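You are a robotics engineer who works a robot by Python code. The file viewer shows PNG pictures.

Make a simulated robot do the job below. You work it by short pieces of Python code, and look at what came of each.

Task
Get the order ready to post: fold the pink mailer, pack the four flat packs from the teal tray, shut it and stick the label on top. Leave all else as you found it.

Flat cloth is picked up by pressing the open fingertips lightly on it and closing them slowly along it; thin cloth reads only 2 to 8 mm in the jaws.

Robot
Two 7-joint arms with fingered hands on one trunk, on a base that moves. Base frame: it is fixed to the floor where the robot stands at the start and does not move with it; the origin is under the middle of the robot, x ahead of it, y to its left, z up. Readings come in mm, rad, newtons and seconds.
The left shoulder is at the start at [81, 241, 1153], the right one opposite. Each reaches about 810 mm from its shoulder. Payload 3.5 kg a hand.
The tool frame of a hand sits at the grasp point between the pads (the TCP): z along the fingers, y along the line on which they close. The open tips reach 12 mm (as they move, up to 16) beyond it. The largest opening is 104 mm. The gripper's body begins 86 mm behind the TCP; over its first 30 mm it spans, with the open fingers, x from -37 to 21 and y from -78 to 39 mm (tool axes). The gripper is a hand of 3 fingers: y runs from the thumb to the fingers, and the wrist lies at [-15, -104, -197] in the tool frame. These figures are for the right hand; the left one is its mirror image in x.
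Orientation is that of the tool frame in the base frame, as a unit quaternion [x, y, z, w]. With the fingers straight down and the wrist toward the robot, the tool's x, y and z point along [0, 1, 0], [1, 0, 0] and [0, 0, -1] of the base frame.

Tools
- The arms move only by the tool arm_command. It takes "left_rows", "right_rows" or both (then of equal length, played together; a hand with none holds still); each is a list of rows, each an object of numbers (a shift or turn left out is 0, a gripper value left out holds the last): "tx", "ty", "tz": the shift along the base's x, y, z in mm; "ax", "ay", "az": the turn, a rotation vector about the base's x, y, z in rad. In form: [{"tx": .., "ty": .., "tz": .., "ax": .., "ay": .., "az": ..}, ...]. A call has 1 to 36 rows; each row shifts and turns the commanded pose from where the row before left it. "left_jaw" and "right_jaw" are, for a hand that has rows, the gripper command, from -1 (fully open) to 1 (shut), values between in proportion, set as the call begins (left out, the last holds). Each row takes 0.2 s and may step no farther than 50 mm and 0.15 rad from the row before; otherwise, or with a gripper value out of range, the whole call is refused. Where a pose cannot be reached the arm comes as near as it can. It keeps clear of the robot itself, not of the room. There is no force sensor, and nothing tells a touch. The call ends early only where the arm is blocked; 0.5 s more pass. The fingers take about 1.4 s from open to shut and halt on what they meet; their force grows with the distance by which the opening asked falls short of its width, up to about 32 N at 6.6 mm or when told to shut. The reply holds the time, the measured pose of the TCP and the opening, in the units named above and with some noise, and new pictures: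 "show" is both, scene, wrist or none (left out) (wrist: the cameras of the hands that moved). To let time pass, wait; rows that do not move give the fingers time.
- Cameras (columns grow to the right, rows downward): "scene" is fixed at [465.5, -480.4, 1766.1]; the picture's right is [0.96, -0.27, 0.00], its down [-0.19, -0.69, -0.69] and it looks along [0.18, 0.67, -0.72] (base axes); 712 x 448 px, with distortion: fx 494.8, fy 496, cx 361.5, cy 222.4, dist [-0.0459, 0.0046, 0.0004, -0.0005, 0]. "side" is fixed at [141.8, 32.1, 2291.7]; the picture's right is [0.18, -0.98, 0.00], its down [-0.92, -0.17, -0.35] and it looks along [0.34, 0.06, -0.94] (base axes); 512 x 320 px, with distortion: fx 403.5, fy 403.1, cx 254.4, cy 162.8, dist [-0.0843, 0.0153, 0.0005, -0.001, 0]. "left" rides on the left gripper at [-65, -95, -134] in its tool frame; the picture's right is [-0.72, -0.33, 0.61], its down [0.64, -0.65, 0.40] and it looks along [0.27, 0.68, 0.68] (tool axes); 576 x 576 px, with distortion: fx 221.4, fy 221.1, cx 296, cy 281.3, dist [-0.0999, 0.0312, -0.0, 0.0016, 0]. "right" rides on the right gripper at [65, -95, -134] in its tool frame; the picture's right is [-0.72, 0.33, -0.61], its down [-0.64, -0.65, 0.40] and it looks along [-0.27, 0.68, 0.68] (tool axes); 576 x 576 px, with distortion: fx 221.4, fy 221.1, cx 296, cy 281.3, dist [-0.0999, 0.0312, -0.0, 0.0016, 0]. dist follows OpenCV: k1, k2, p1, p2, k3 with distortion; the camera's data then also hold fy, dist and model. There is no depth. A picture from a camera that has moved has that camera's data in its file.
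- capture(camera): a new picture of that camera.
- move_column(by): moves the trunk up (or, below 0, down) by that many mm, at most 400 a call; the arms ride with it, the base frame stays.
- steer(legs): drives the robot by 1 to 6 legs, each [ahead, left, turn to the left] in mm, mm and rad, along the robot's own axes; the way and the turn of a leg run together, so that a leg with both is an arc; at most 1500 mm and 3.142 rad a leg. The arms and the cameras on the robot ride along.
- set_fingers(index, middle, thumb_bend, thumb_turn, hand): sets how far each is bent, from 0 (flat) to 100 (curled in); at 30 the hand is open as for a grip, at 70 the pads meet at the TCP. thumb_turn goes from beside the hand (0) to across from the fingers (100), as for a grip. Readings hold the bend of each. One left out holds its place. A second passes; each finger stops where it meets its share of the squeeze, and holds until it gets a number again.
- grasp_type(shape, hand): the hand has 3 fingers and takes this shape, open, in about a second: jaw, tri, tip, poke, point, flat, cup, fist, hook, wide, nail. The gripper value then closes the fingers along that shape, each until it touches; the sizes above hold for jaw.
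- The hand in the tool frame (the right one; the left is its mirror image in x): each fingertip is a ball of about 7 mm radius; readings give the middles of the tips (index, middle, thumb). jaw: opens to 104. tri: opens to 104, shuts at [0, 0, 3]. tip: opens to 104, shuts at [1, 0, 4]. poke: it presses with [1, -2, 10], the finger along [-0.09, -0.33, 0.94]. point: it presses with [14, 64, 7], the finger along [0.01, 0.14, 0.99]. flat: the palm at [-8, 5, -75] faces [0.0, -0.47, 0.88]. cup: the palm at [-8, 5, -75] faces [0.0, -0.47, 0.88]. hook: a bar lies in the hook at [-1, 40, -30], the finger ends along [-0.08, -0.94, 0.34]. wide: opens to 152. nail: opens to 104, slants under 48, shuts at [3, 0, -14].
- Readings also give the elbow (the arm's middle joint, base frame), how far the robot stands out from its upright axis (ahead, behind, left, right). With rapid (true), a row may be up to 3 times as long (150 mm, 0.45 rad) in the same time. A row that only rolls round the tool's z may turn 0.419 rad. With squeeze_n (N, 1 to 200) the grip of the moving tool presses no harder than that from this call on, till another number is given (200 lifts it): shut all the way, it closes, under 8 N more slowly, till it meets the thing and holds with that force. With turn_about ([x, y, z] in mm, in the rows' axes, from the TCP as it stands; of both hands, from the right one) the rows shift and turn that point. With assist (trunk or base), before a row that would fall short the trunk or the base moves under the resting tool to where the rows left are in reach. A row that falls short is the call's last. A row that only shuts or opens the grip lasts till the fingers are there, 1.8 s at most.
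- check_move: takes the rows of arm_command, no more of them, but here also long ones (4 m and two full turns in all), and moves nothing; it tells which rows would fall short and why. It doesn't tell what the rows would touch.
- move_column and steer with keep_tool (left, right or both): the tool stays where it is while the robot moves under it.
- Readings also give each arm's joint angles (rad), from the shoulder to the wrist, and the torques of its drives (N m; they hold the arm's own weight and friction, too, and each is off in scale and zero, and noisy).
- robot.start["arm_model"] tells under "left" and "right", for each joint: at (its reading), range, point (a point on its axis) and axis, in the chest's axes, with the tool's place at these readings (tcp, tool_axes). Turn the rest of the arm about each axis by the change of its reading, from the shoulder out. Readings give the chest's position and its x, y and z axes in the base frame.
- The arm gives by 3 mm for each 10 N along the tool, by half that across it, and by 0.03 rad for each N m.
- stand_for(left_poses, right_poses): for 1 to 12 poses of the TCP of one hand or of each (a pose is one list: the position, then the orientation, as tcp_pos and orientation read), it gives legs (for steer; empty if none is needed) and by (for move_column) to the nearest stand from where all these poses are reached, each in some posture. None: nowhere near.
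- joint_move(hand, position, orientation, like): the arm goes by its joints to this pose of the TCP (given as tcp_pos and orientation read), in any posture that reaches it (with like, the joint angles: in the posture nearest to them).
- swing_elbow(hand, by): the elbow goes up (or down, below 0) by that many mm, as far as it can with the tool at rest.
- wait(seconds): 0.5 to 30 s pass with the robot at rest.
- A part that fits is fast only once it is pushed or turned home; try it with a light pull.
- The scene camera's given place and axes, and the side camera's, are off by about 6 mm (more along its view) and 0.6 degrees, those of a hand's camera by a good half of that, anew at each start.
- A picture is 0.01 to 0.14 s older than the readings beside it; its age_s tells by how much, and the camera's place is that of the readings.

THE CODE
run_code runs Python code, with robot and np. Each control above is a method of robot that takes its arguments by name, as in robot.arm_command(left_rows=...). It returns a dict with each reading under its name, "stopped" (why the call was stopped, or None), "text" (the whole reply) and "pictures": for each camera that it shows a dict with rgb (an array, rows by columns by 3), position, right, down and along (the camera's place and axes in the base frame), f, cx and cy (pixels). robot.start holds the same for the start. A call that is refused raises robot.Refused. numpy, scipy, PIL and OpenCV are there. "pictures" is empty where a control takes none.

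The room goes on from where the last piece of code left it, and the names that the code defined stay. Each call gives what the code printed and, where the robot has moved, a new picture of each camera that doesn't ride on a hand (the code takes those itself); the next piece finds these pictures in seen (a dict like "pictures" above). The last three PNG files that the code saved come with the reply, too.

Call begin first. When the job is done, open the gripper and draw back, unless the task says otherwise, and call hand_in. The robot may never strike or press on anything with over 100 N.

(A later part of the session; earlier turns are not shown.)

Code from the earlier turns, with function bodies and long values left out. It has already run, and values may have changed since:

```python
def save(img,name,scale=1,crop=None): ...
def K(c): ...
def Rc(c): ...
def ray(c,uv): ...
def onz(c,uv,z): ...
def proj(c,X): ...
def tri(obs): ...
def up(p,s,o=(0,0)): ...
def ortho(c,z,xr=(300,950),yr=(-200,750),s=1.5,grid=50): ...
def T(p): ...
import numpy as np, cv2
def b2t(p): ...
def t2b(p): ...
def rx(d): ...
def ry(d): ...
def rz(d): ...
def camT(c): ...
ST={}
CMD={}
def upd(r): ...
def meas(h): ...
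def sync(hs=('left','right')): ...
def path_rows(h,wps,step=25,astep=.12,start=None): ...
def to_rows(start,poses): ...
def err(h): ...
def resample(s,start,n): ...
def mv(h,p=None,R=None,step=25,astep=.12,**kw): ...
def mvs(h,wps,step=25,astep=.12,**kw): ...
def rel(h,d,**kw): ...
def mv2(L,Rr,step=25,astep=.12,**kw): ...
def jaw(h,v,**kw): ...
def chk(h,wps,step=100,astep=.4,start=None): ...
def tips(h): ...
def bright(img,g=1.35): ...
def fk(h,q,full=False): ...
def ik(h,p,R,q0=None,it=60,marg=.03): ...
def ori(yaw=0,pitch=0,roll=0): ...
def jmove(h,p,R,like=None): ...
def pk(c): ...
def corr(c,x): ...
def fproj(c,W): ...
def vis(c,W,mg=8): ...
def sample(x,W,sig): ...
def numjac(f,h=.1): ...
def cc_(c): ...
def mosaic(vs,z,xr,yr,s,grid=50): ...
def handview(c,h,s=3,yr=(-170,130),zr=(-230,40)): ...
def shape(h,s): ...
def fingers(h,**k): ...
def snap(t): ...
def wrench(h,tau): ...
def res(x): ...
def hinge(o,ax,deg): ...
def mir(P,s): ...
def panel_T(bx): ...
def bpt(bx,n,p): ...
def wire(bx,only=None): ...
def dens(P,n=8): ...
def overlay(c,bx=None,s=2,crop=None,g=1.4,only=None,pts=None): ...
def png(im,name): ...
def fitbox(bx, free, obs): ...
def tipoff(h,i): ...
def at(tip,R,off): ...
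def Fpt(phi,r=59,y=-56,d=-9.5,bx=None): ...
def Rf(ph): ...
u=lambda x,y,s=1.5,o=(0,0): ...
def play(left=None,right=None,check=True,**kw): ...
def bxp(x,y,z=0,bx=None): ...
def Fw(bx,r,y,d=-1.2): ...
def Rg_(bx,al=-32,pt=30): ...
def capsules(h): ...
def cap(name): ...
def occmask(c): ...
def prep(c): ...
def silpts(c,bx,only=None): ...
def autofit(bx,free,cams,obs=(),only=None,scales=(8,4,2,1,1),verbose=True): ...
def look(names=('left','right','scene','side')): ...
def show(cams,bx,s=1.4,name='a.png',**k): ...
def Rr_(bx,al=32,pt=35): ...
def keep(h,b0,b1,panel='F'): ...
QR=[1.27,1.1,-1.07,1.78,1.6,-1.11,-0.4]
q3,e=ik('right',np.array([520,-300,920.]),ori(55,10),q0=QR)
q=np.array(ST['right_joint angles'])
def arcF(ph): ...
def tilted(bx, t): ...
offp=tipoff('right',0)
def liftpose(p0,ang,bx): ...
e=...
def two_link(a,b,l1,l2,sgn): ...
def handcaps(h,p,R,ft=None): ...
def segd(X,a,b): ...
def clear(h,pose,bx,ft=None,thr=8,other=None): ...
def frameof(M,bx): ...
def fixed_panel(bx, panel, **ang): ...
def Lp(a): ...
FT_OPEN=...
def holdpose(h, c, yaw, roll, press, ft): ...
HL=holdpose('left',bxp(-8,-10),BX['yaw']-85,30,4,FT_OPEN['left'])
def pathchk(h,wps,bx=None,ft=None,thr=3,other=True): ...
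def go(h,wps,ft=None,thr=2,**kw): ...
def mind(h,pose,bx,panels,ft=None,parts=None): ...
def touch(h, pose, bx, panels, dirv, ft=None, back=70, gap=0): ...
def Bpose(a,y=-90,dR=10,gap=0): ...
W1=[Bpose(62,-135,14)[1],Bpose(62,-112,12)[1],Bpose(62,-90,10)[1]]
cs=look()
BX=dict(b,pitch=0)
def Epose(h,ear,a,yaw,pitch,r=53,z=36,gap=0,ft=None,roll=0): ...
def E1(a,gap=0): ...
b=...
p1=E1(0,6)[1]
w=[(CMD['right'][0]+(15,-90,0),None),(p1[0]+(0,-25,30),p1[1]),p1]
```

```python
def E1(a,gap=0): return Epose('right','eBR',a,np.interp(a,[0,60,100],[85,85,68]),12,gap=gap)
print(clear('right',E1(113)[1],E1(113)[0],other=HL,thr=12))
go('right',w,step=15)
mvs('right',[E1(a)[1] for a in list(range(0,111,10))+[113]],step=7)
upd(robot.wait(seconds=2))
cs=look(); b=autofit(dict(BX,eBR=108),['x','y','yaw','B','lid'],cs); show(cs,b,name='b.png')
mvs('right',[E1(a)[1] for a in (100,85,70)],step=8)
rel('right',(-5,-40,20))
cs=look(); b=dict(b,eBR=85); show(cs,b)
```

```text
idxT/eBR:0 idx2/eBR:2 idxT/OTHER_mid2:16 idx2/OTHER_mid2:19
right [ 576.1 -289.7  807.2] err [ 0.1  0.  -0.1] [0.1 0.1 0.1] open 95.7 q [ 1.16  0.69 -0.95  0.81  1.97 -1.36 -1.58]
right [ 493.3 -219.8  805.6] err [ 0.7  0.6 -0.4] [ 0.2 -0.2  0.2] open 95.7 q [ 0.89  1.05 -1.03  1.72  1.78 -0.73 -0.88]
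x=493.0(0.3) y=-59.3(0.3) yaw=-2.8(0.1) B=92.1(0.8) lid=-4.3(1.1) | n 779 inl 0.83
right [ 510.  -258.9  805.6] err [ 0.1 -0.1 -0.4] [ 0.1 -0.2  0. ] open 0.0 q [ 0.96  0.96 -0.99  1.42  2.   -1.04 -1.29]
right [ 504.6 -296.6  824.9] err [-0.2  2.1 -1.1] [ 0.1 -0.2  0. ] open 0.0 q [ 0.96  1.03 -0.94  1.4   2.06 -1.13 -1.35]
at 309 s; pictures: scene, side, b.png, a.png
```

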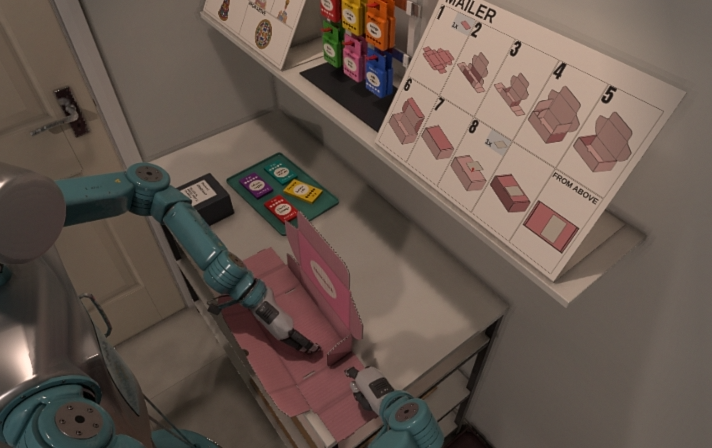

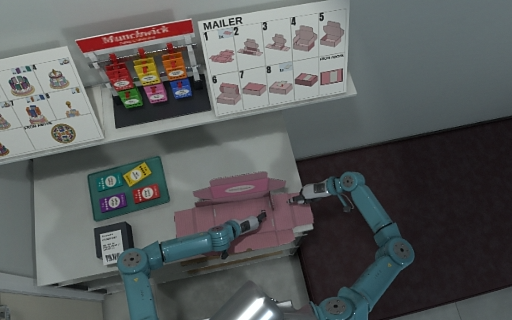

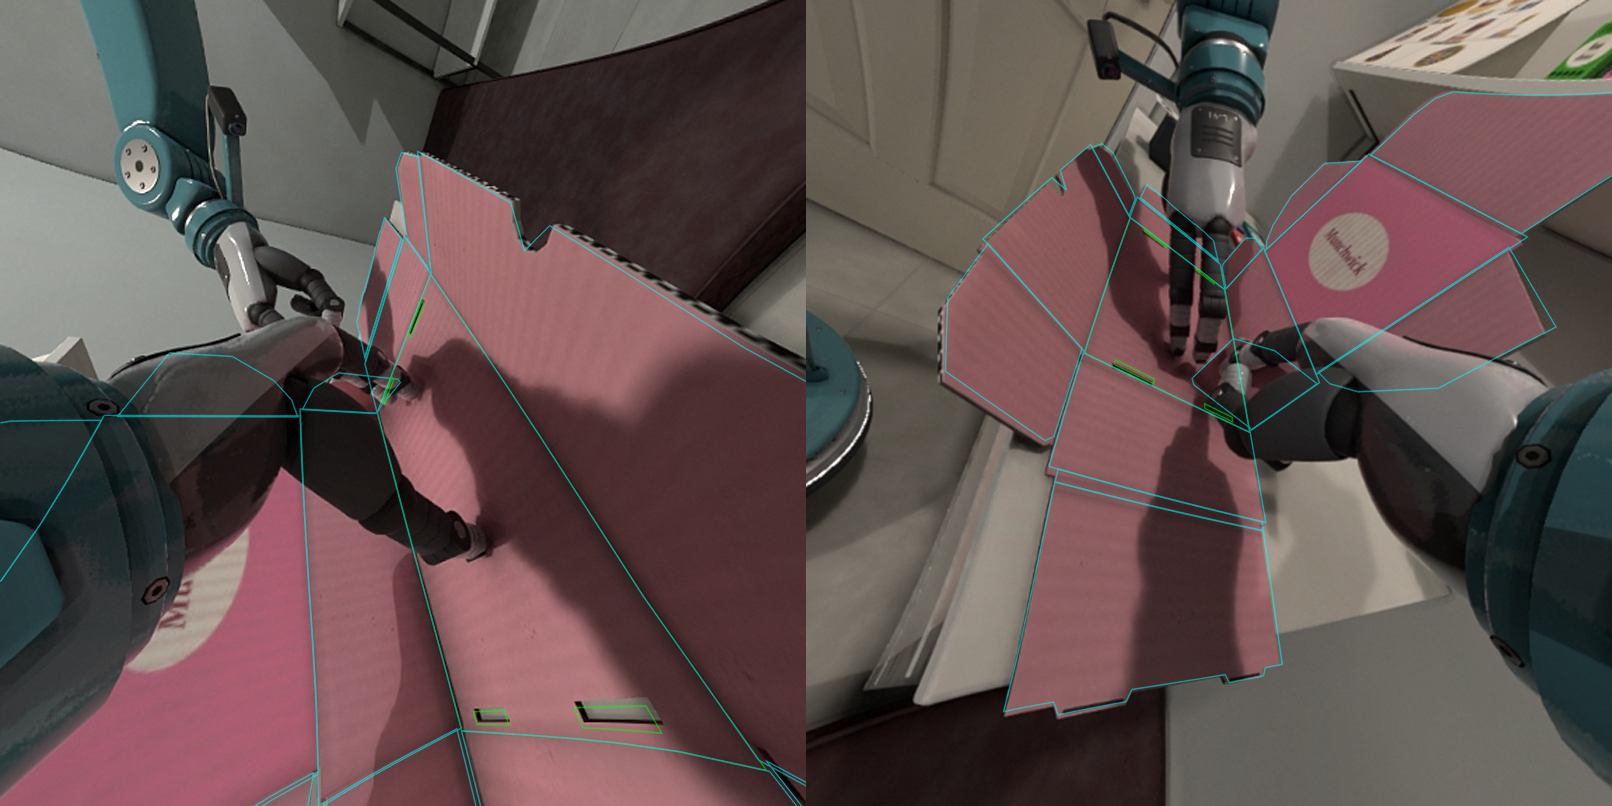

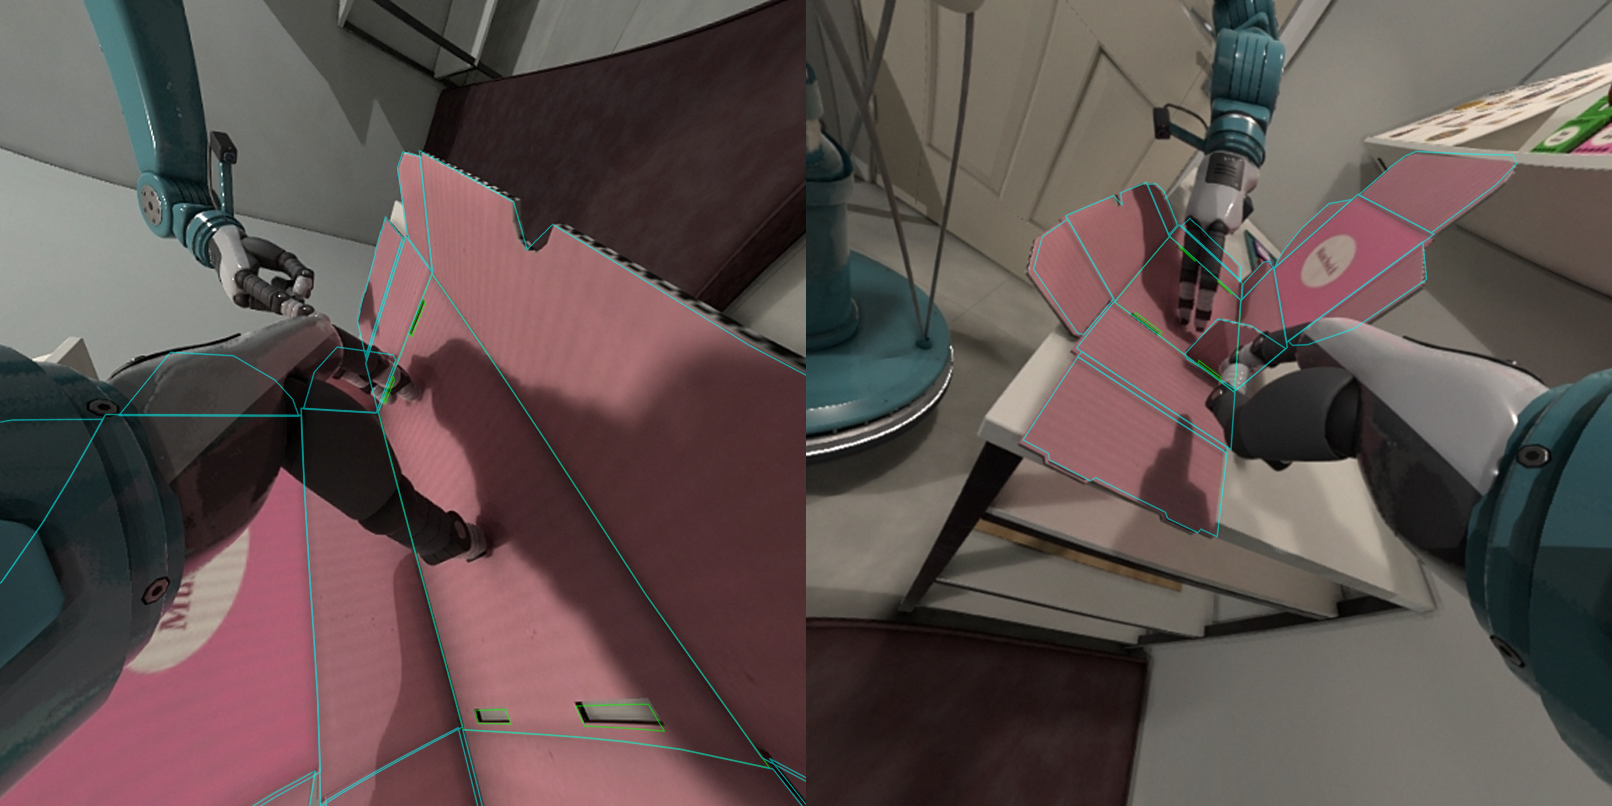

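```python
BX=dict(BX,eBR=85,B=91,lid=-2,F=27)
HL=holdpose('left',bxp(6,-5),BX['yaw']-78,0,5,FT_OPEN['left'])
def F1(a,gap=0):
    b=dict(BX,F=a)
    po=at(bpt(b,'F',(-69.5-58,-36,-9)),ori(np.interp(a,[27,90],[45,35]),np.interp(a,[27,90],[35,15])),offp)
    po,s=touch('right',po,b,['F'],panel_T(b)['F'][:3,2],gap=gap,back=30)
    return b,po,s
for a in (27,45,70,90,118):
    b,pr,s=F1(a); print(a,pr[0],round(s),'R:',clear('right',pr,b,other=HL,thr=10),'| L:',clear('left',HL,b,thr=25))
p1=F1(27,6)[1]
w=[((450,-330,860),ori(60,25)),(p1[0]+(-45,-60,50),p1[1]),(p1[0]+(-35,-30,-3),p1[1]),p1]
r=chk('right',w+[F1(a)[1] for a in (45,70,90,118)]); print(pathchk('right',w))
```

```text
27 [ 332.5 -136.2  754.1] -14 R: idx2/F:0 idx1/F:8 | L: midT/base:-5 idxT/base:-5 thT/base:-5 idxT/TABLE:-4 midT/TABLE:-4 idx2/base:5 mid2/base:5 idx2/TABLE:7
45 [ 337.3 -137.4  782.9] -7 R: idx2/F:0 idxT/F:8 | L: midT/base:-5 idxT/base:-5 thT/base:-5 idxT/TABLE:-4 midT/TABLE:-4 idx2/base:5 mid2/base:5 idx2/TABLE:7
70 [ 354.1 -138.3  812.1] -1 R: idx2/F:0 idxT/F:3 | L: midT/base:-5 idxT/base:-5 thT/base:-5 idxT/TABLE:-4 midT/TABLE:-4 idx2/base:5 mid2/base:5 idx2/TABLE:7
90 [ 371.9 -138.3  825.8] 2 R: idxT/F:0 idx2/F:1 | L: midT/base:-5 idxT/base:-5 thT/base:-5 idxT/TABLE:-4 midT/TABLE:-4 idx2/base:5 mid2/base:5 idx2/TABLE:7
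118 [ 400.  -139.5  822.5] 2 R: idxT/F:0 idx2/F:5 | L: midT/base:-5 idxT/base:-5 thT/base:-5 idxT/TABLE:-4 midT/TABLE:-4 idx2/base:5 mid2/base:5 idx2/TABLE:7
right every row is in reach
right fingertips at the last pose, as now bent (base frame): [[444.0, 79.0, 837.0], [420.0, -3.0, 876.0], [422.0, 50.0, 855.0]]
[]
at 311 s; pictures: scene, side
```

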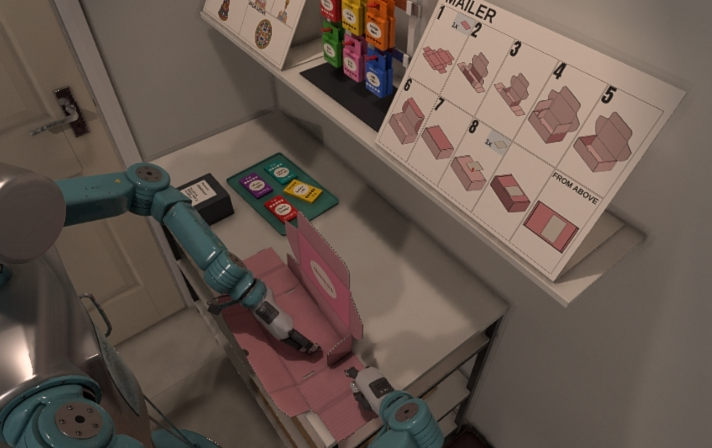

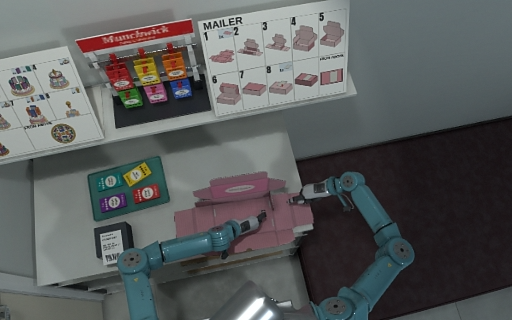

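```python
rel('left',(0,0,20),step=8)
go('left',[(HL[0]+(0,0,18),HL[1])]); mvs('left',[HL],step=4)
cs=look(); BX=autofit(BX,['x','y','yaw','F','B','lid'],cs)
def F1(a,gap=0):
    b=dict(BX,F=a)
    po=at(bpt(b,'F',(-69.5-np.interp(a,[40,80],[58,54]),-36,-9)),ori(np.interp(a,[27,90],[45,35]),np.interp(a,[27,90],[35,20])),offp)
    po,s=touch('right',po,b,['F'],panel_T(b)['F'][:3,2],gap=gap,back=30)
    return b,po,s
go('right',w,step=18)
mvs('right',[F1(a)[1] for a in range(30,91,10)],step=6)
cs=look(); b=autofit(dict(BX,F=85),['x','y','yaw','pitch','F','B'],cs); show(cs,b); print(err('left'))
```

```text
left [487.1 -70.2 810.5] err [0.6 1.3 0.3] [ 0.1 -0.2 -0.1] open 100.9 q [ 1.35  0.32 -1.68  1.77  0.58 -0.74  0.07]
left [493.5 -66.6 806.2] err [ 0.2  0.1 -0.2] [-0.   0.  -0.2] open 100.9 q [ 1.44  0.24 -1.65  1.4   1.5  -0.73 -0.32]
left [493.7 -66.4 791.8] err [0.4 0.3 3.4] [-0.5 -0.3 -0.2] open 100.3 q [ 1.41  0.24 -1.65  1.38  1.49 -0.71 -0.34]
x=492.0(0.4) y=-60.5(0.5) yaw=-2.5(0.1) F=27.3(0.8) B=90.2(0.7) lid=-3.2(1.0) | n 872 inl 0.81
right [ 328.7 -136.3  745.1] err [-0.1 -0.2 -1.8] [-0.  -0.1 -0. ] open 0.0 q [-0.3   0.87 -0.51  2.14  2.17  0.01 -1.77]
right [ 370.9 -137.   813.7] err [-1.2  0.7 -2.9] [-0.1  0.   0.5] open 95.9 q [ 1.08  1.16 -1.78  2.46  2.87  0.81 -1.76]
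x=500.4(0.4) y=-60.5(0.5) yaw=-1.2(0.1) pitch=0.3(0.3) F=79.5(0.7) B=89.6(0.4) | n 1104 inl 0.79
(array([2.5, 1.2, 4. ]), array([-0.3, -0.5, -0.2]))
at 329 s; pictures: scene, side, a.png
```

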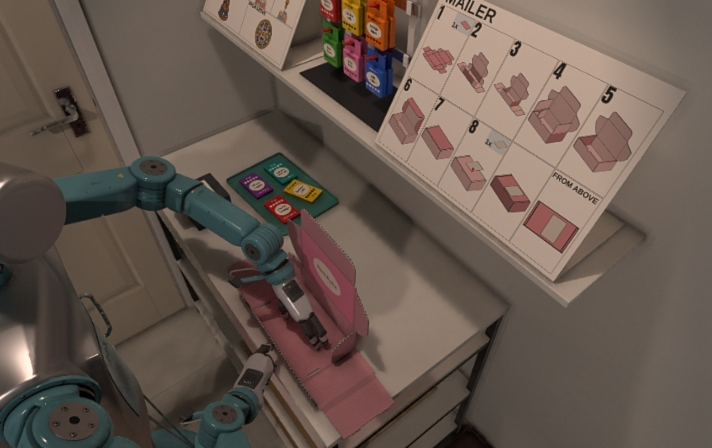

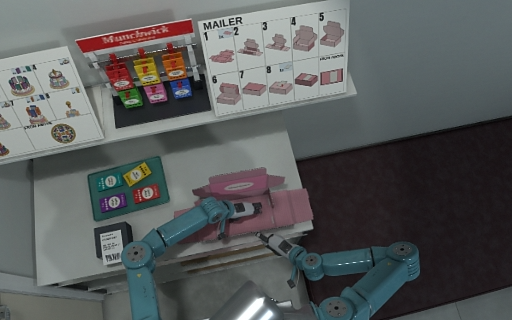

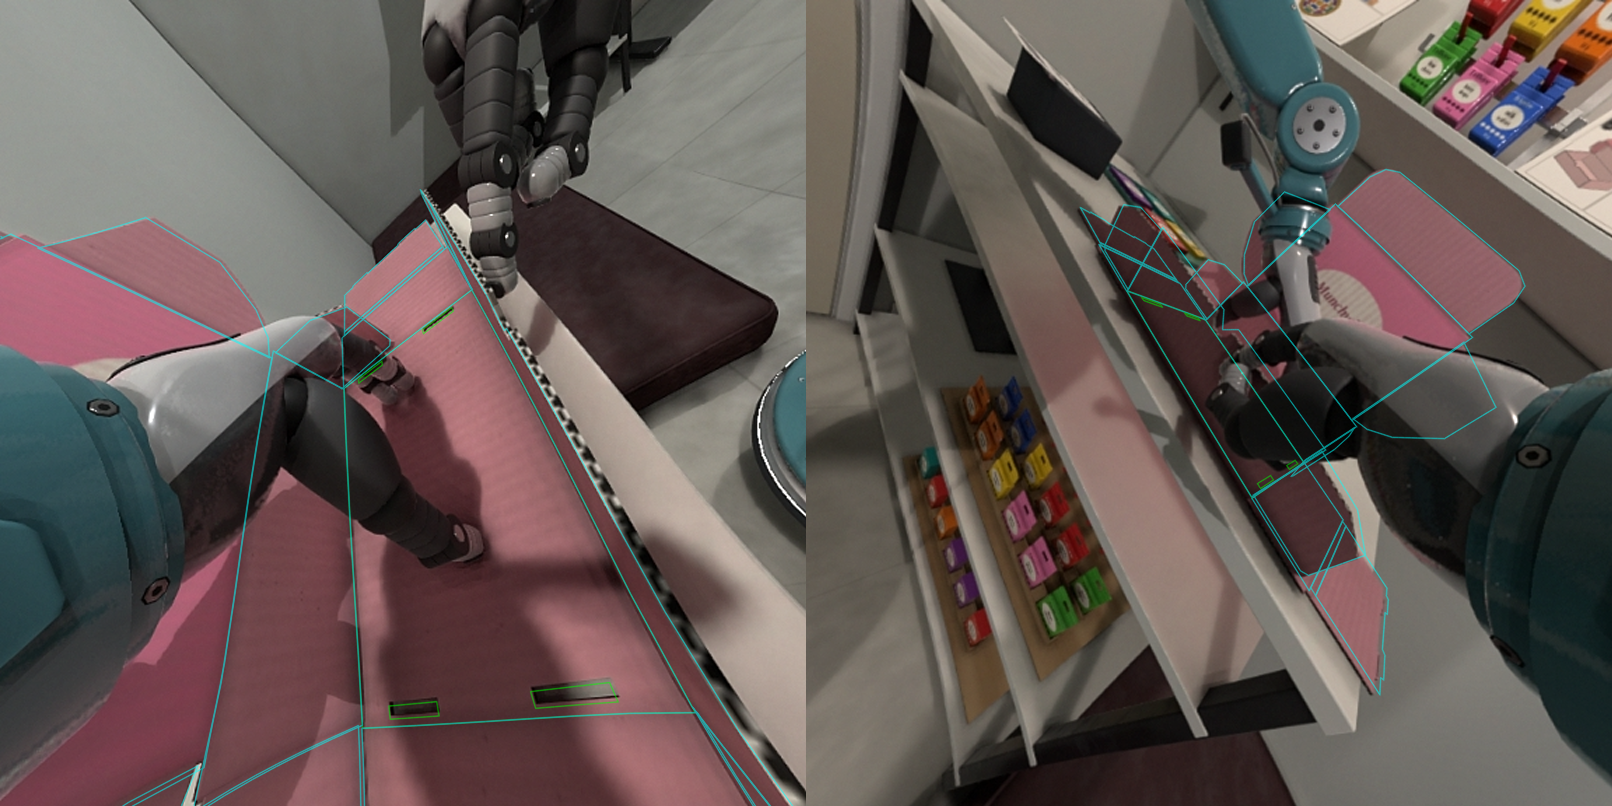

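```python
BX=dict(b,pitch=0)
t0=np.array(ST['left_joint torques'])
rel('left',(0,0,-4)); print(wrench('left',np.array(ST['left_joint torques'])-t0),ST['left_fingertips'])
print(clear('left',CMD['left'],dict(BX,F=120),thr=25))
r=chk('right',[F1(a)[1] for a in (90,100,110,122)])
mvs('right',[F1(a)[1] for a in (85,90,100,110,120)],step=5)
upd(robot.wait(seconds=3))
cs=look(); b=autofit(dict(BX,F=115),['x','y','yaw','F'],cs); show(cs,b); print(err('left'))
```

```text
left [495.2 -65.8 792.1] err [1.9 0.9 7.7] [-0.2 -0.4 -0.1] open 89.5 q [ 1.41  0.23 -1.65  1.37  1.49 -0.71 -0.34]
[ 2.3 -1.6 -6.8] [[-7.4, 57.6, 3.4], [11.4, 58.7, 3.3], [-0.8, -55.4, 1.8]]
thT/base:-7 idxT/TABLE:-7 midT/base:-7 midT/TABLE:-6 idxT/base:-6 idx2/base:2 th0/F:2 mid2/base:2
right every row is in reach
right fingertips at the last pose, as now bent (base frame): [[456.0, 83.0, 834.0], [429.0, -2.0, 862.0], [432.0, 52.0, 845.0]]
right [ 408.5 -138.7  811.9] err [-1.4  1.4 -0.8] [-0.2 -0.3  0.5] open 95.9 q [ 1.42  1.07 -2.07  2.35  2.86  0.77 -1.58]
x=501.0(0.3) y=-60.9(0.5) yaw=-1.2(0.1) F=123.5(2.0) | n 852 inl 0.80
(array([ 0.7, -0.7,  8.8]), array([-0.6, -0.5, -0. ]))
at 339 s; pictures: scene, side, a.png
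```

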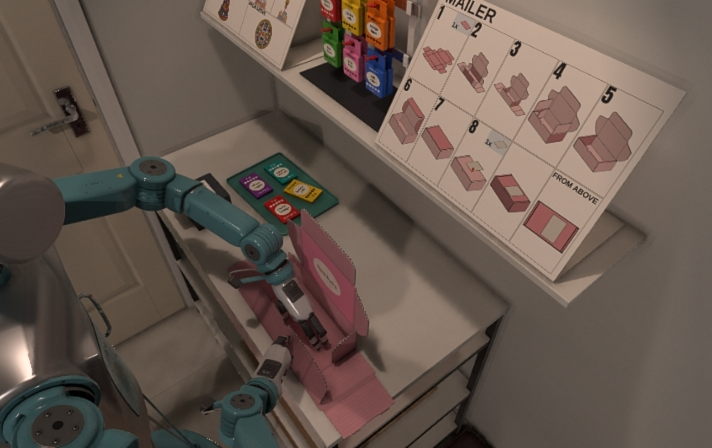

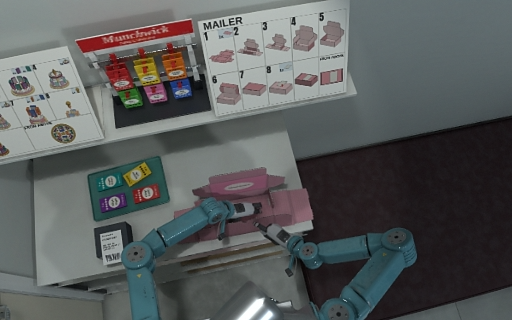

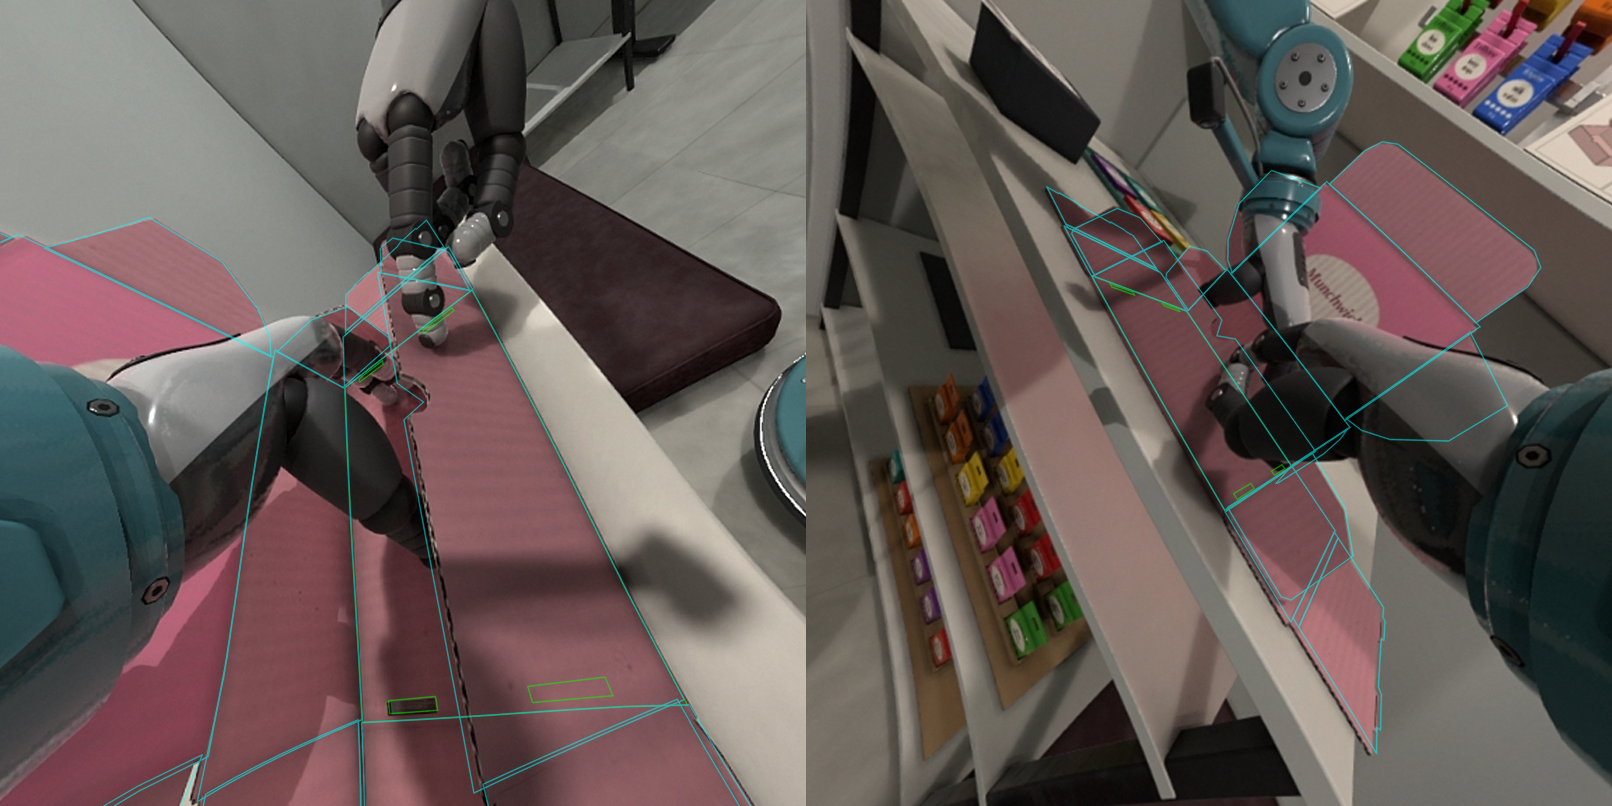

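```python
mvs('right',[F1(a)[1] for a in (110,100,90,82)],step=8)
BX=dict(b,F=93)
go('right',[(CMD['right'][0]+(-5,-25,0),None),((400,-260,850),None),((450,-330,880),None)])
q3,e=ik('right',np.array([440,-340,880.]),ori(65,15),q0=QR); print(q3,e)
q=np.array(ST['right_joint angles']); print(q,[fk('right',q+(q3-q)*t)[0] for t in np.linspace(0,1,6)])
cs=look(); BX=autofit(BX,['x','y','yaw','F'],cs); show(cs,BX)
```

```text
right [ 375.8 -139.1  811.7] err [ 0.6  0.7 -1.3] [ 0. -0.  0.] open 95.9 q [ 1.33  1.13 -2.09  2.42  2.71  0.81 -1.55]
Traceback (most recent call last):
  File "code61", line 4, in <module>
    go('right',[(CMD['right'][0]+(-5,-25,0),None),((400,-260,850),None),((450,-330,880),None)])
    ~~^^^^^^^^^^^^^^^^^^^^^^^^^^^^^^^^^^^^^^^^^^^^^^^^^^^^^^^^^^^^^^^^^^^^^^^^^^^^^^^^^^^^^^^^^
  File "code50", line 10, in go
    if o: raise RuntimeError('would touch:\n'+'\n'.join(o[:3]+o[3:][-3:]))
          ^^^^^^^^^^^^^^^^^^^^^^^^^^^^^^^^^^^^^^^^^^^^^^^^^^^^^^^^^^^^^^^^
RuntimeError: would touch:
  8/20 [ 387. -218.  834.]: idxT/F:-0 idxT/eFR:-0
  9/20 [ 390. -228.  838.]: idxT/eFR:2
at 344 s; pictures: scene, side
```

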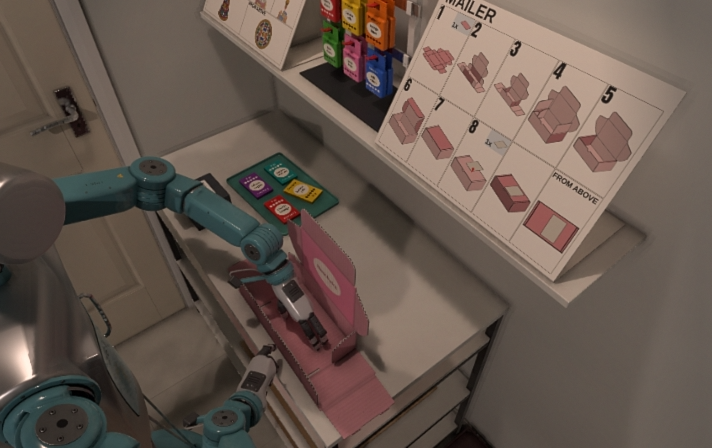

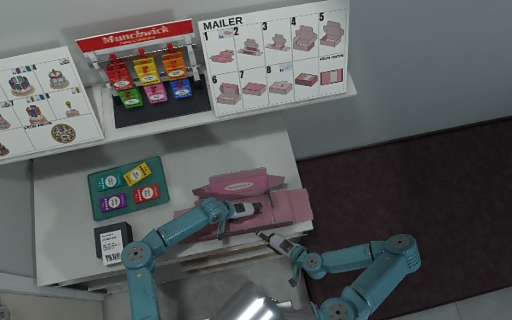

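```python
go('right',[(CMD['right'][0]+(-8,-70,0),None)])
cs=look(); BX=autofit(BX,['x','y','yaw','F'],cs); show(cs,BX)
def E2(a,gap=0): return Epose('right','eFR',a,np.interp(a,[0,60,100],[60,85,92]),15,gap=gap)
for a in (0,20,45,70,90,113):
    b,pr,s=E2(a); print(a,pr[0],round(s),'R:',clear('right',pr,b,other=CMD['left'],thr=12),'| L',mind('left',CMD['left'],b,['eFR']).round())
p1=E2(0,6)[1]; w=[(p1[0]+(-8,0,0),p1[1]),p1]
r=chk('right',w+[E2(a)[1] for a in (20,45,90,113)]); print(pathchk('right',w))
```

```text
right [ 367.2 -209.8  811.8] err [ 0.1 -0.  -1.2] [0.1 0.1 0.1] open 95.9 q [ 1.33  1.41 -2.08  2.4   2.54  0.51 -1.47]
x=500.9(0.3) y=-61.0(0.4) yaw=-1.2(0.1) F=91.4(0.6) | n 999 inl 0.85
0 [ 400.  -279.6  804.1] 0 R: idxT/eFR:0 idx2/eFR:0 | L 69.0
20 [ 427.2 -282.2  803.7] 0 R: idxT/eFR:0 idx2/eFR:1 | L 69.0
45 [ 459.9 -274.6  803.1] 0 R: idxT/eFR:0 idx2/eFR:1 | L 68.0
70 [ 484.4 -257.2  802.7] 0 R: idxT/eFR:0 idx2/eFR:2 | L 55.0
90 [ 494.7 -239.1  802.6] 0 R: idxT/eFR:0 idx2/eFR:2 idx2/eBR:12 | L 36.0
113 [ 496.3 -217.3  802.6] 0 R: idxT/eFR:0 idx2/eFR:2 | L 11.0
right every row is in reach
right fingertips at the last pose, as now bent (base frame): [[507.0, 36.0, 817.0], [560.0, -31.0, 855.0], [518.0, 0.0, 834.0]]
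[]
at 350 s; pictures: scene, side, a.png
```

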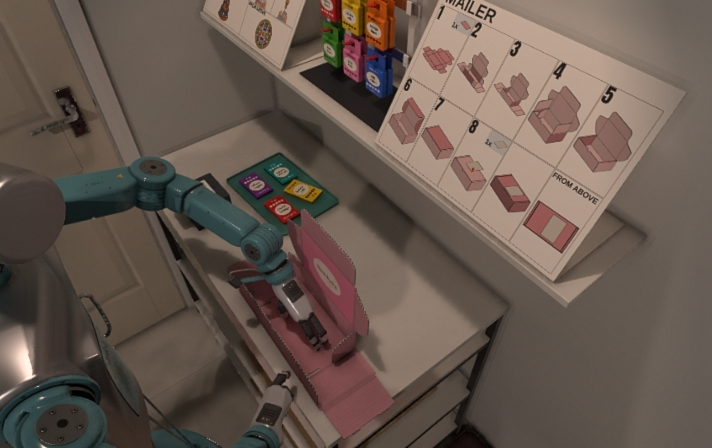

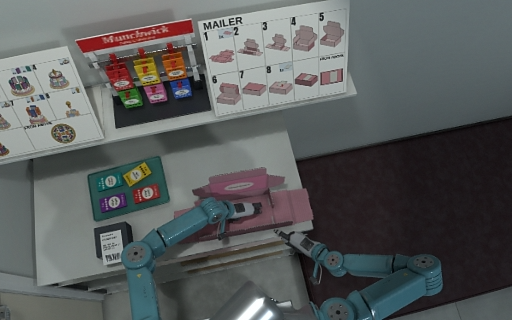

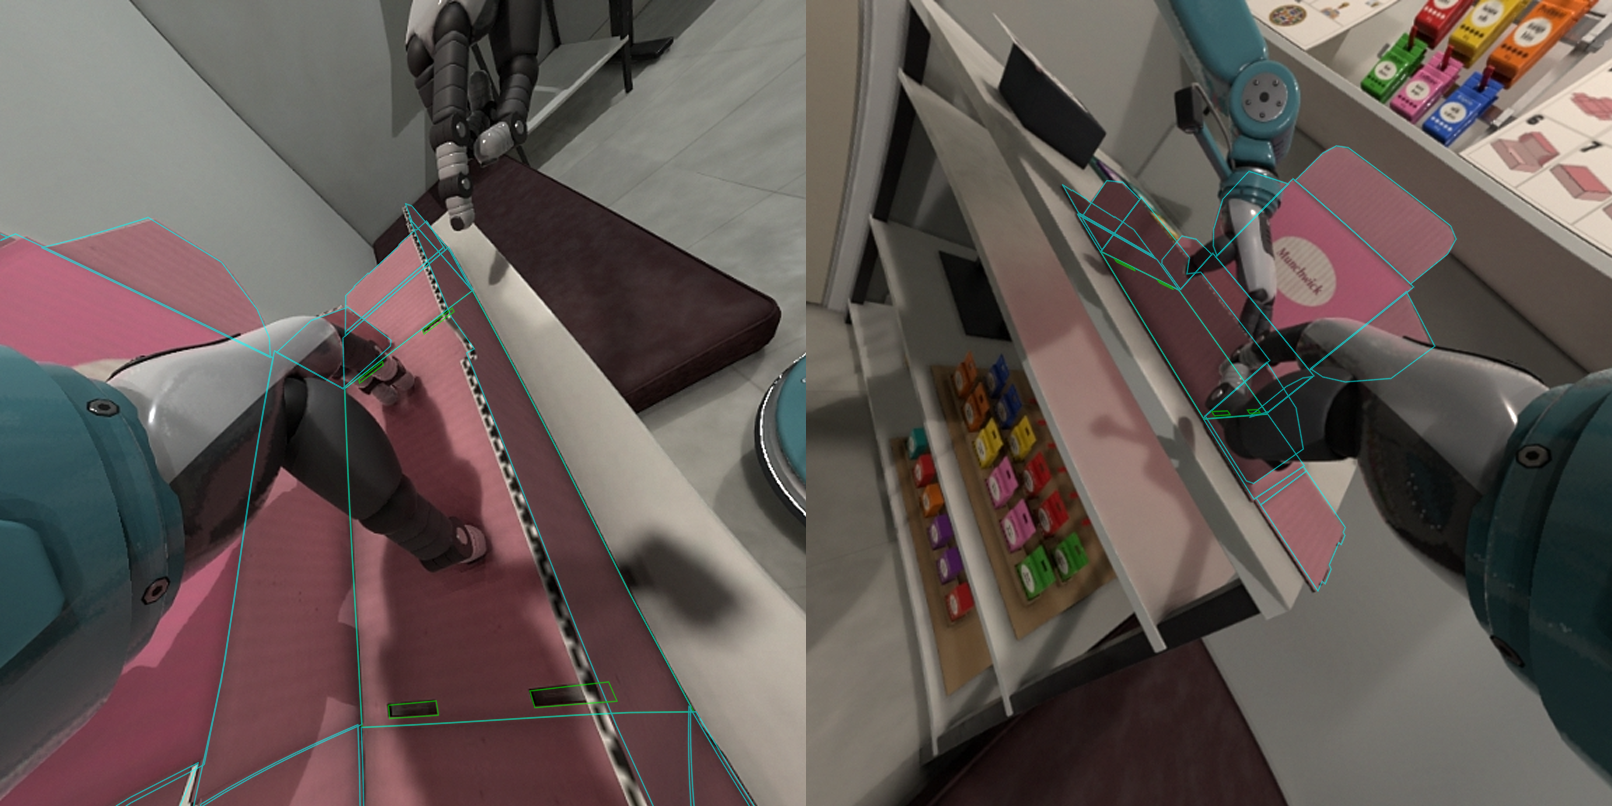

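```python
BX['F']=93
go('right',w,step=12)
mvs('right',[E2(a)[1] for a in list(range(0,111,10))+[113]],step=7)
upd(robot.wait(seconds=2))
mvs('right',[E2(a)[1] for a in (100,85,70)],step=8)
rel('right',(0,-50,25))
cs=look(); BX=autofit(dict(BX,eFR=85),['x','y','yaw'],cs); show(cs,BX)
```

```text
right [ 394.3 -278.1  803. ] err [ 0.4  1.4 -1.3] [-0.3 -0.  -0.1] open 95.9 q [ 1.96  1.44 -2.49  2.04  2.58 -0.26 -1.55]
right [ 497.8 -217.4  800. ] err [ 0.6 -0.1 -1.1] [-0.  -0.1 -0.1] open 0.0 q [ 1.43  0.92 -1.71  1.36  2.49 -0.95 -1.66]
right [ 485.8 -260.7  798.2] err [ 0.3 -0.5 -2.5] [-0.2  0.2 -0.1] open 95.9 q [ 1.41  1.03 -1.72  1.4   2.52 -0.93 -1.68]
right [ 487.5 -310.9  825.1] err [ 2.  -0.7 -0.6] [-0.1  0.2 -0.1] open 95.9 q [ 1.43  1.11 -1.67  1.33  2.53 -1.08 -1.71]
x=500.8(0.2) y=-61.5(0.5) yaw=-1.0(0.1) | n 1003 inl 0.86
at 369 s; pictures: scene, side, a.png
```

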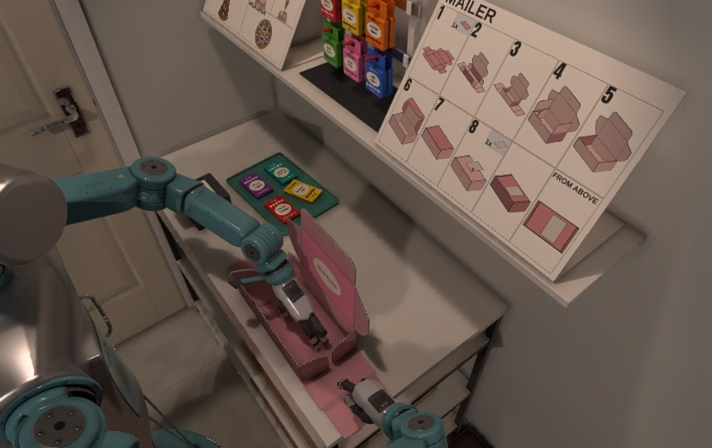

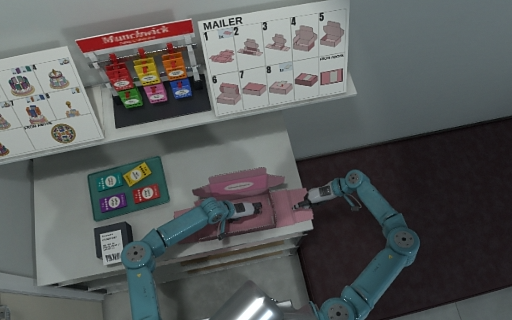

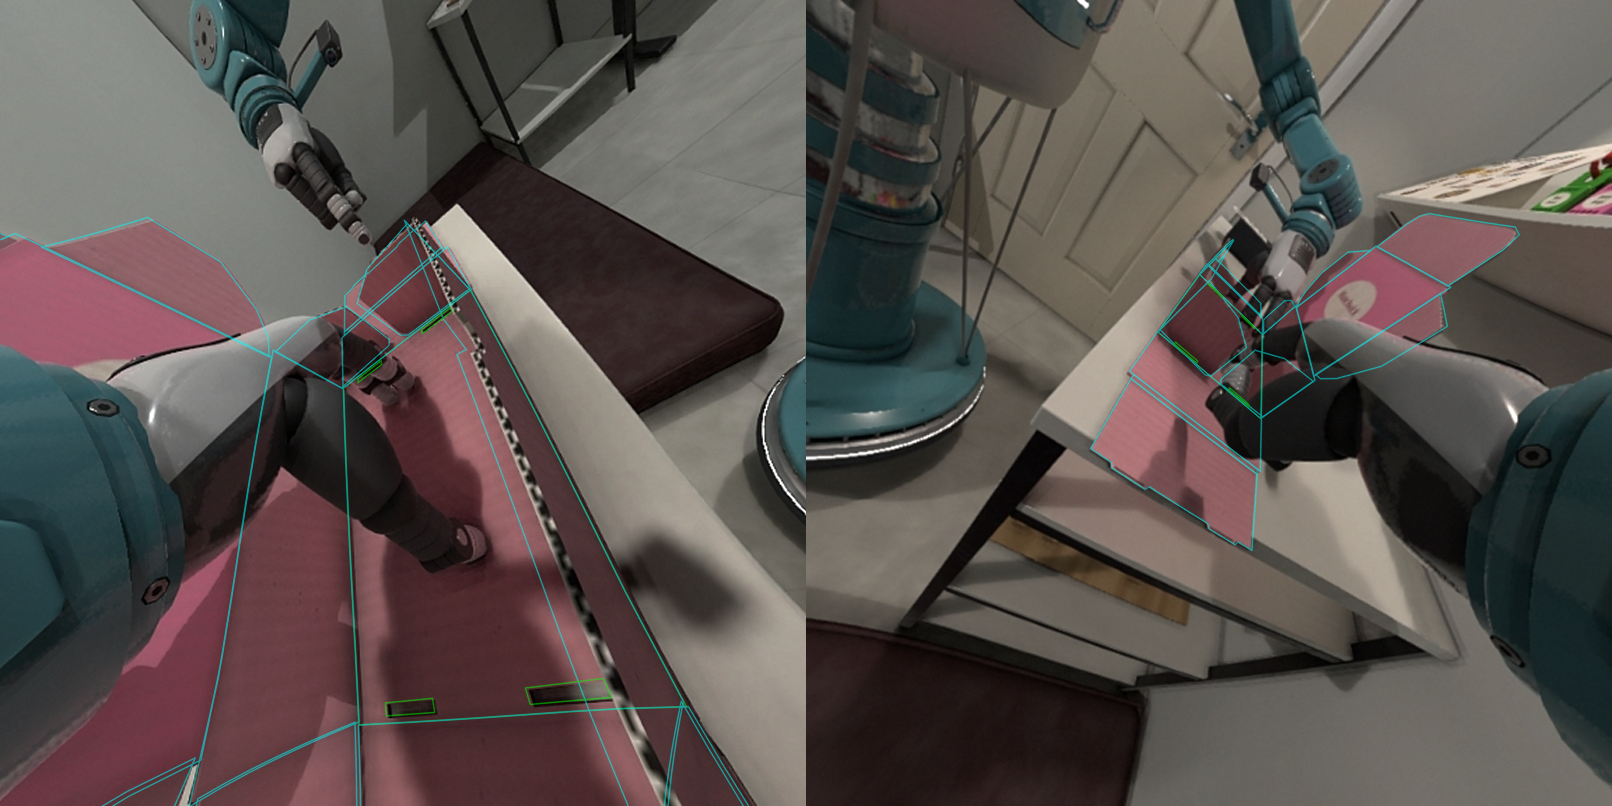

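```python
BX.update(F=90.5,eFR=86)
def S1(a,gap=0):
    b=dict(BX,oR=a,sR=np.interp(a,[0,15],[0,2]))
    po=at(bpt(b,'iR',(0,-np.interp(a,[0,25,70],[251,247,243]),-9)),ori(np.interp(a,[0,70],[60,88]),np.interp(a,[0,45,90],[35,35,15])),offp)
    po,s=touch('right',po,b,['iR'],panel_T(b)['iR'][:3,2],gap=gap,back=30)
    return b,po,s
for a in (0,10,30,50,70,90):
    b,pr,s=S1(a); print(a,pr[0],round(s),'R:',clear('right',pr,b,other=CMD['left'],thr=10),'| L',mind('left',CMD['left'],b,['oR','iR']).round(), bpt(b,'iR',(0,-260)))
p1=S1(0,5)[1]; print(p1[0]+p1[1]@offp)
w=[(p1[0]+(-5,-35,70),p1[1]),(p1[0]+(-5,-30,0),p1[1]),p1]
r=chk('right',w+[S1(a)[1] for a in (10,30,50,70,90)]); print(pathchk('right',w))
```

```text
0 [ 481.5 -363.9  716.7] -22 R: idx2/iR:0 idx1/iR:6 | L 40.0 [ 496.3 -321.5  783.7]
10 [ 485.1 -365.5  750.3] -15 R: idx2/iR:0 | L 40.0 [ 496.3 -318.9  811.3]
30 [ 492.8 -350.6  804.1] -7 R: idx2/iR:0 idxT/iR:8 | L 40.0 [ 496.6 -300.1  860.5]
50 [ 500.6 -319.9  847.2] -2 R: idx2/iR:0 idxT/iR:3 | L 40.0 [ 497.2 -266.2  899.5]
70 [ 508.8 -281.2  880.9] 1 R: idx2/iR:0 idxT/iR:0 | L 41.0 [ 498.  -220.9  924.6]
90 [ 509.4 -239.5  900.1] 1 R: idxT/iR:0 idx2/iR:2 | L 33.0 [ 498.9 -169.8  932.7]
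[ 496.4 -312.5  744.7]
right every row is in reach
right fingertips at the last pose, as now bent (base frame): [[529.0, 21.0, 915.0], [579.0, -48.0, 953.0], [539.0, -15.0, 932.0]]
[]
at 371 s; pictures: scene, side
```

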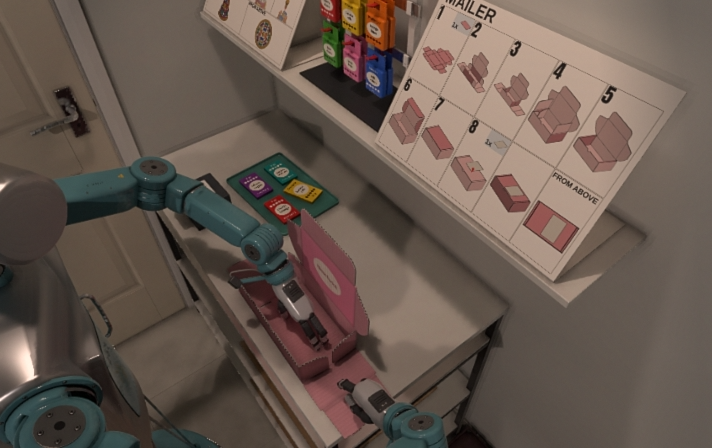

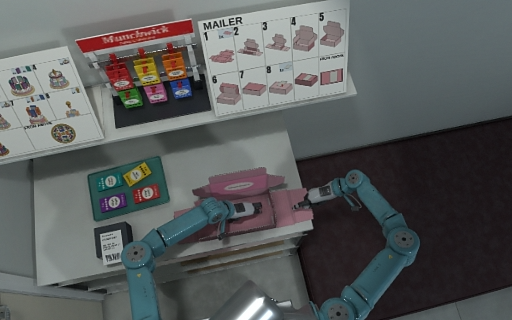

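```python
b=autofit(BX,['B','lid','dR'],cs)
print(bpt(dict(b,x=0,y=0,yaw=0,z=0),'dR',[(162,-138),(198,-163.5),(247,-163.5)]))
tp=tips('left'); c0=(tp[0]+tp[1])/4+tp[2]/2; ax=tp[2]-(tp[0]+tp[1])/2; ax[2]=0; ax/=np.linalg.norm(ax); print(c0,ax)
for yaw,roll in((-78,0),(-90,0),(-90,-4),(-90,-8),(-95,-4)):
    H=holdpose('left',bxp(8,-5),BX['yaw']+yaw,roll,7,FT_OPEN['left'])
    print(yaw,roll,[ (B_,round(mind('left',H,dict(b,B=B_),['lid','tuck','dL','B']))) for B_ in (90,87,84,81)], clear('left',H,dict(b,B=84),thr=5)); 
r=chk('left',[H])
```

```text
B=87.6(1.0) lid=-0.9(1.3) dR=12.5(1.0) | n 992 inl 0.86
[[  65.7 -137.1   92.9]
 [  62.3 -162.   129.1]
 [  65.1 -162.   178. ]]
[495.1 -66.9 790.8] [-0.2  1.   0. ]
-78 0 [(90, 28), (87, 36), (84, 37), (81, 37)] midT/base:-6 idxT/base:-6 thT/base:-6 midT/TABLE:-5 idxT/TABLE:-5 thT/TABLE:-4 idx2/base:4 mid2/base:4
-90 0 [(90, 10), (87, 20), (84, 29), (81, 37)] idxT/base:-7 midT/base:-6 midT/TABLE:-5 thT/base:-5 idxT/TABLE:-5 thT/TABLE:-4 idx2/base:4 mid2/base:4
-90 -4 [(90, -3), (87, 7), (84, 17), (81, 25)] midT/base:-6 idxT/base:-5 midT/TABLE:-5 thT/base:-5 thT/TABLE:-3 idxT/TABLE:-3 mid2/base:4 idx2/base:5
-90 -8 [(90, -17), (87, -7), (84, 3), (81, 13)] midT/base:-6 midT/TABLE:-5 thT/base:-5 idxT/base:-4 thT/TABLE:-3 idxT/TABLE:-2 wrist/dL:3 wrist/lid:3
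-95 -4 [(90, -13), (87, -3), (84, 7), (81, 17)] midT/base:-6 thT/base:-5 idxT/base:-5 midT/TABLE:-5 thT/TABLE:-3 idxT/TABLE:-3 mid2/base:4 idx2/base:5
left every row is in reach
left fingertips at the last pose, as now bent (base frame): [[500.0, 71.0, 786.0], [518.0, 74.0, 783.0], [476.0, 183.0, 785.0]]
at 373 s; pictures: scene, side
```

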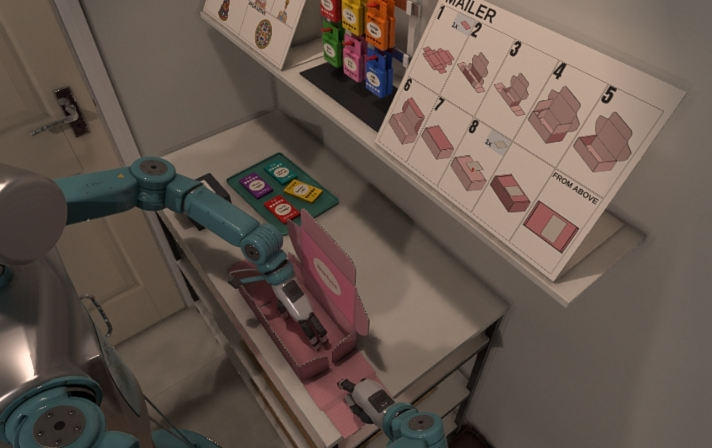

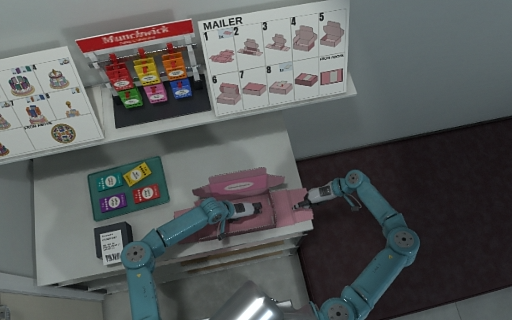

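```python
BX=b
rel('left',(0,0,22),step=6)
jaw('left',0); FT_H=np.array(ST['left_fingertips']); print(FT_H)
for roll in (0,-4,-8,-12):
    H=holdpose('left',bxp(8,50),BX['yaw']-90,roll,8,FT_H)
    print(roll,[ (B_,round(mind('left',H,dict(b,B=B_),['lid','tuck','dL','B']))) for B_ in (88,85,82,79)])
H0=holdpose('left',bxp(8,50),BX['yaw']-90,0,8,FT_H)
go('left',[(H0[0]+(0,0,20),H0[1])],step=12); mvs('left',[H0],step=4)
H1=holdpose('left',bxp(8,50),BX['yaw']-90,-11,8,FT_H)
mvs('left',[H1],astep=.03)
cs=look(); b=autofit(dict(BX,B=84),['x','y','yaw','B','lid','dR','dL'],cs); show(cs,b)
print(bpt(dict(b,x=0,y=0,yaw=0,z=0),'dR',[(162,-138),(198,-163.5),(247,-163.5)]))
```

```text
left [493.6 -65.3 806.6] err [0.3 1.3 0.2] [-0.1 -0.1 -0.1] open 101.4 q [ 1.45  0.25 -1.64  1.42  1.49 -0.74 -0.3 ]
left [493.6 -65.5 806.4] err [ 0.3  1.2 -0. ] [-0.1 -0.1 -0.3] open 51.6 q [ 1.44  0.25 -1.64  1.42  1.49 -0.74 -0.3 ]
[[ -5.7  33.1   4.5]
 [ 10.9  32.9   3.9]
 [  0.8 -33.    2.9]]
0 [(88, 9), (85, 18), (82, 26), (79, 34)]
-4 [(88, 4), (85, 14), (82, 23), (79, 31)]
-8 [(88, -9), (85, 0), (82, 10), (79, 19)]
-12 [(88, -22), (85, -13), (82, -4), (79, 6)]
left [512.2 -10.9 806.7] err [0.1 0.7 0. ] [-0.3 -0.2 -0.3] open 51.8 q [ 1.4   0.34 -1.52  1.32  1.73 -0.89 -0.79]
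left [512.9 -10.2 795.4] err [0.8 1.4 8.7] [ 0.1 -0.2 -0.1] open 52.4 q [ 1.39  0.32 -1.55  1.28  1.74 -0.87 -0.82]
left err [ 6.8 -0.4  8.9] [ 0.7 -1.1 -0.2]
['time_s: 382.4', "left joints allow a turn about the tool's z of: [0.524, -2.967]"]
Traceback (most recent call last):
  File "code66", line 11, in <module>
    mvs('left',[H1],astep=.03)
    ~~~^^^^^^^^^^^^^^^^^^^^^^^
  File "code25", line 14, in play
    return _play(left,right,**kw)
RuntimeError: stopped: None
at 382 s; pictures: scene, side
```

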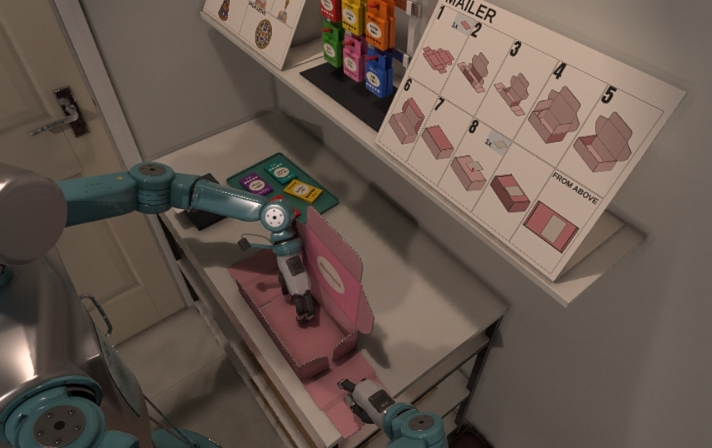

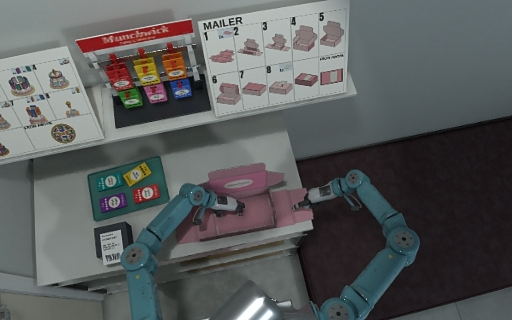

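```python
CMD['left']=H1; TOL[:]=[20,8]
cs=look(); b=autofit(dict(BX,B=84),['x','y','yaw','B','lid','dR','dL'],cs); show(cs,b)
print(bpt(dict(b,x=0,y=0,yaw=0,z=0),'dR',[(162,-138),(198,-163.5),(247,-163.5)]),tips('left'))
```

```text
x=500.4(0.2) y=-62.0(0.6) yaw=-1.0(0.1) B=83.7(0.8) lid=-0.3(1.2) dR=11.7(0.8) dL=7.4(5.5) | n 1018 inl 0.89
[[  72.3 -137.2   92.8]
 [  71.3 -162.2  129.1]
 [  76.9 -162.2  177.8]] [[504.6 -44.9 794. ]
 [521.  -45.  791.8]
 [514.5  22.  791.3]]
at 382 s; pictures: a.png
```

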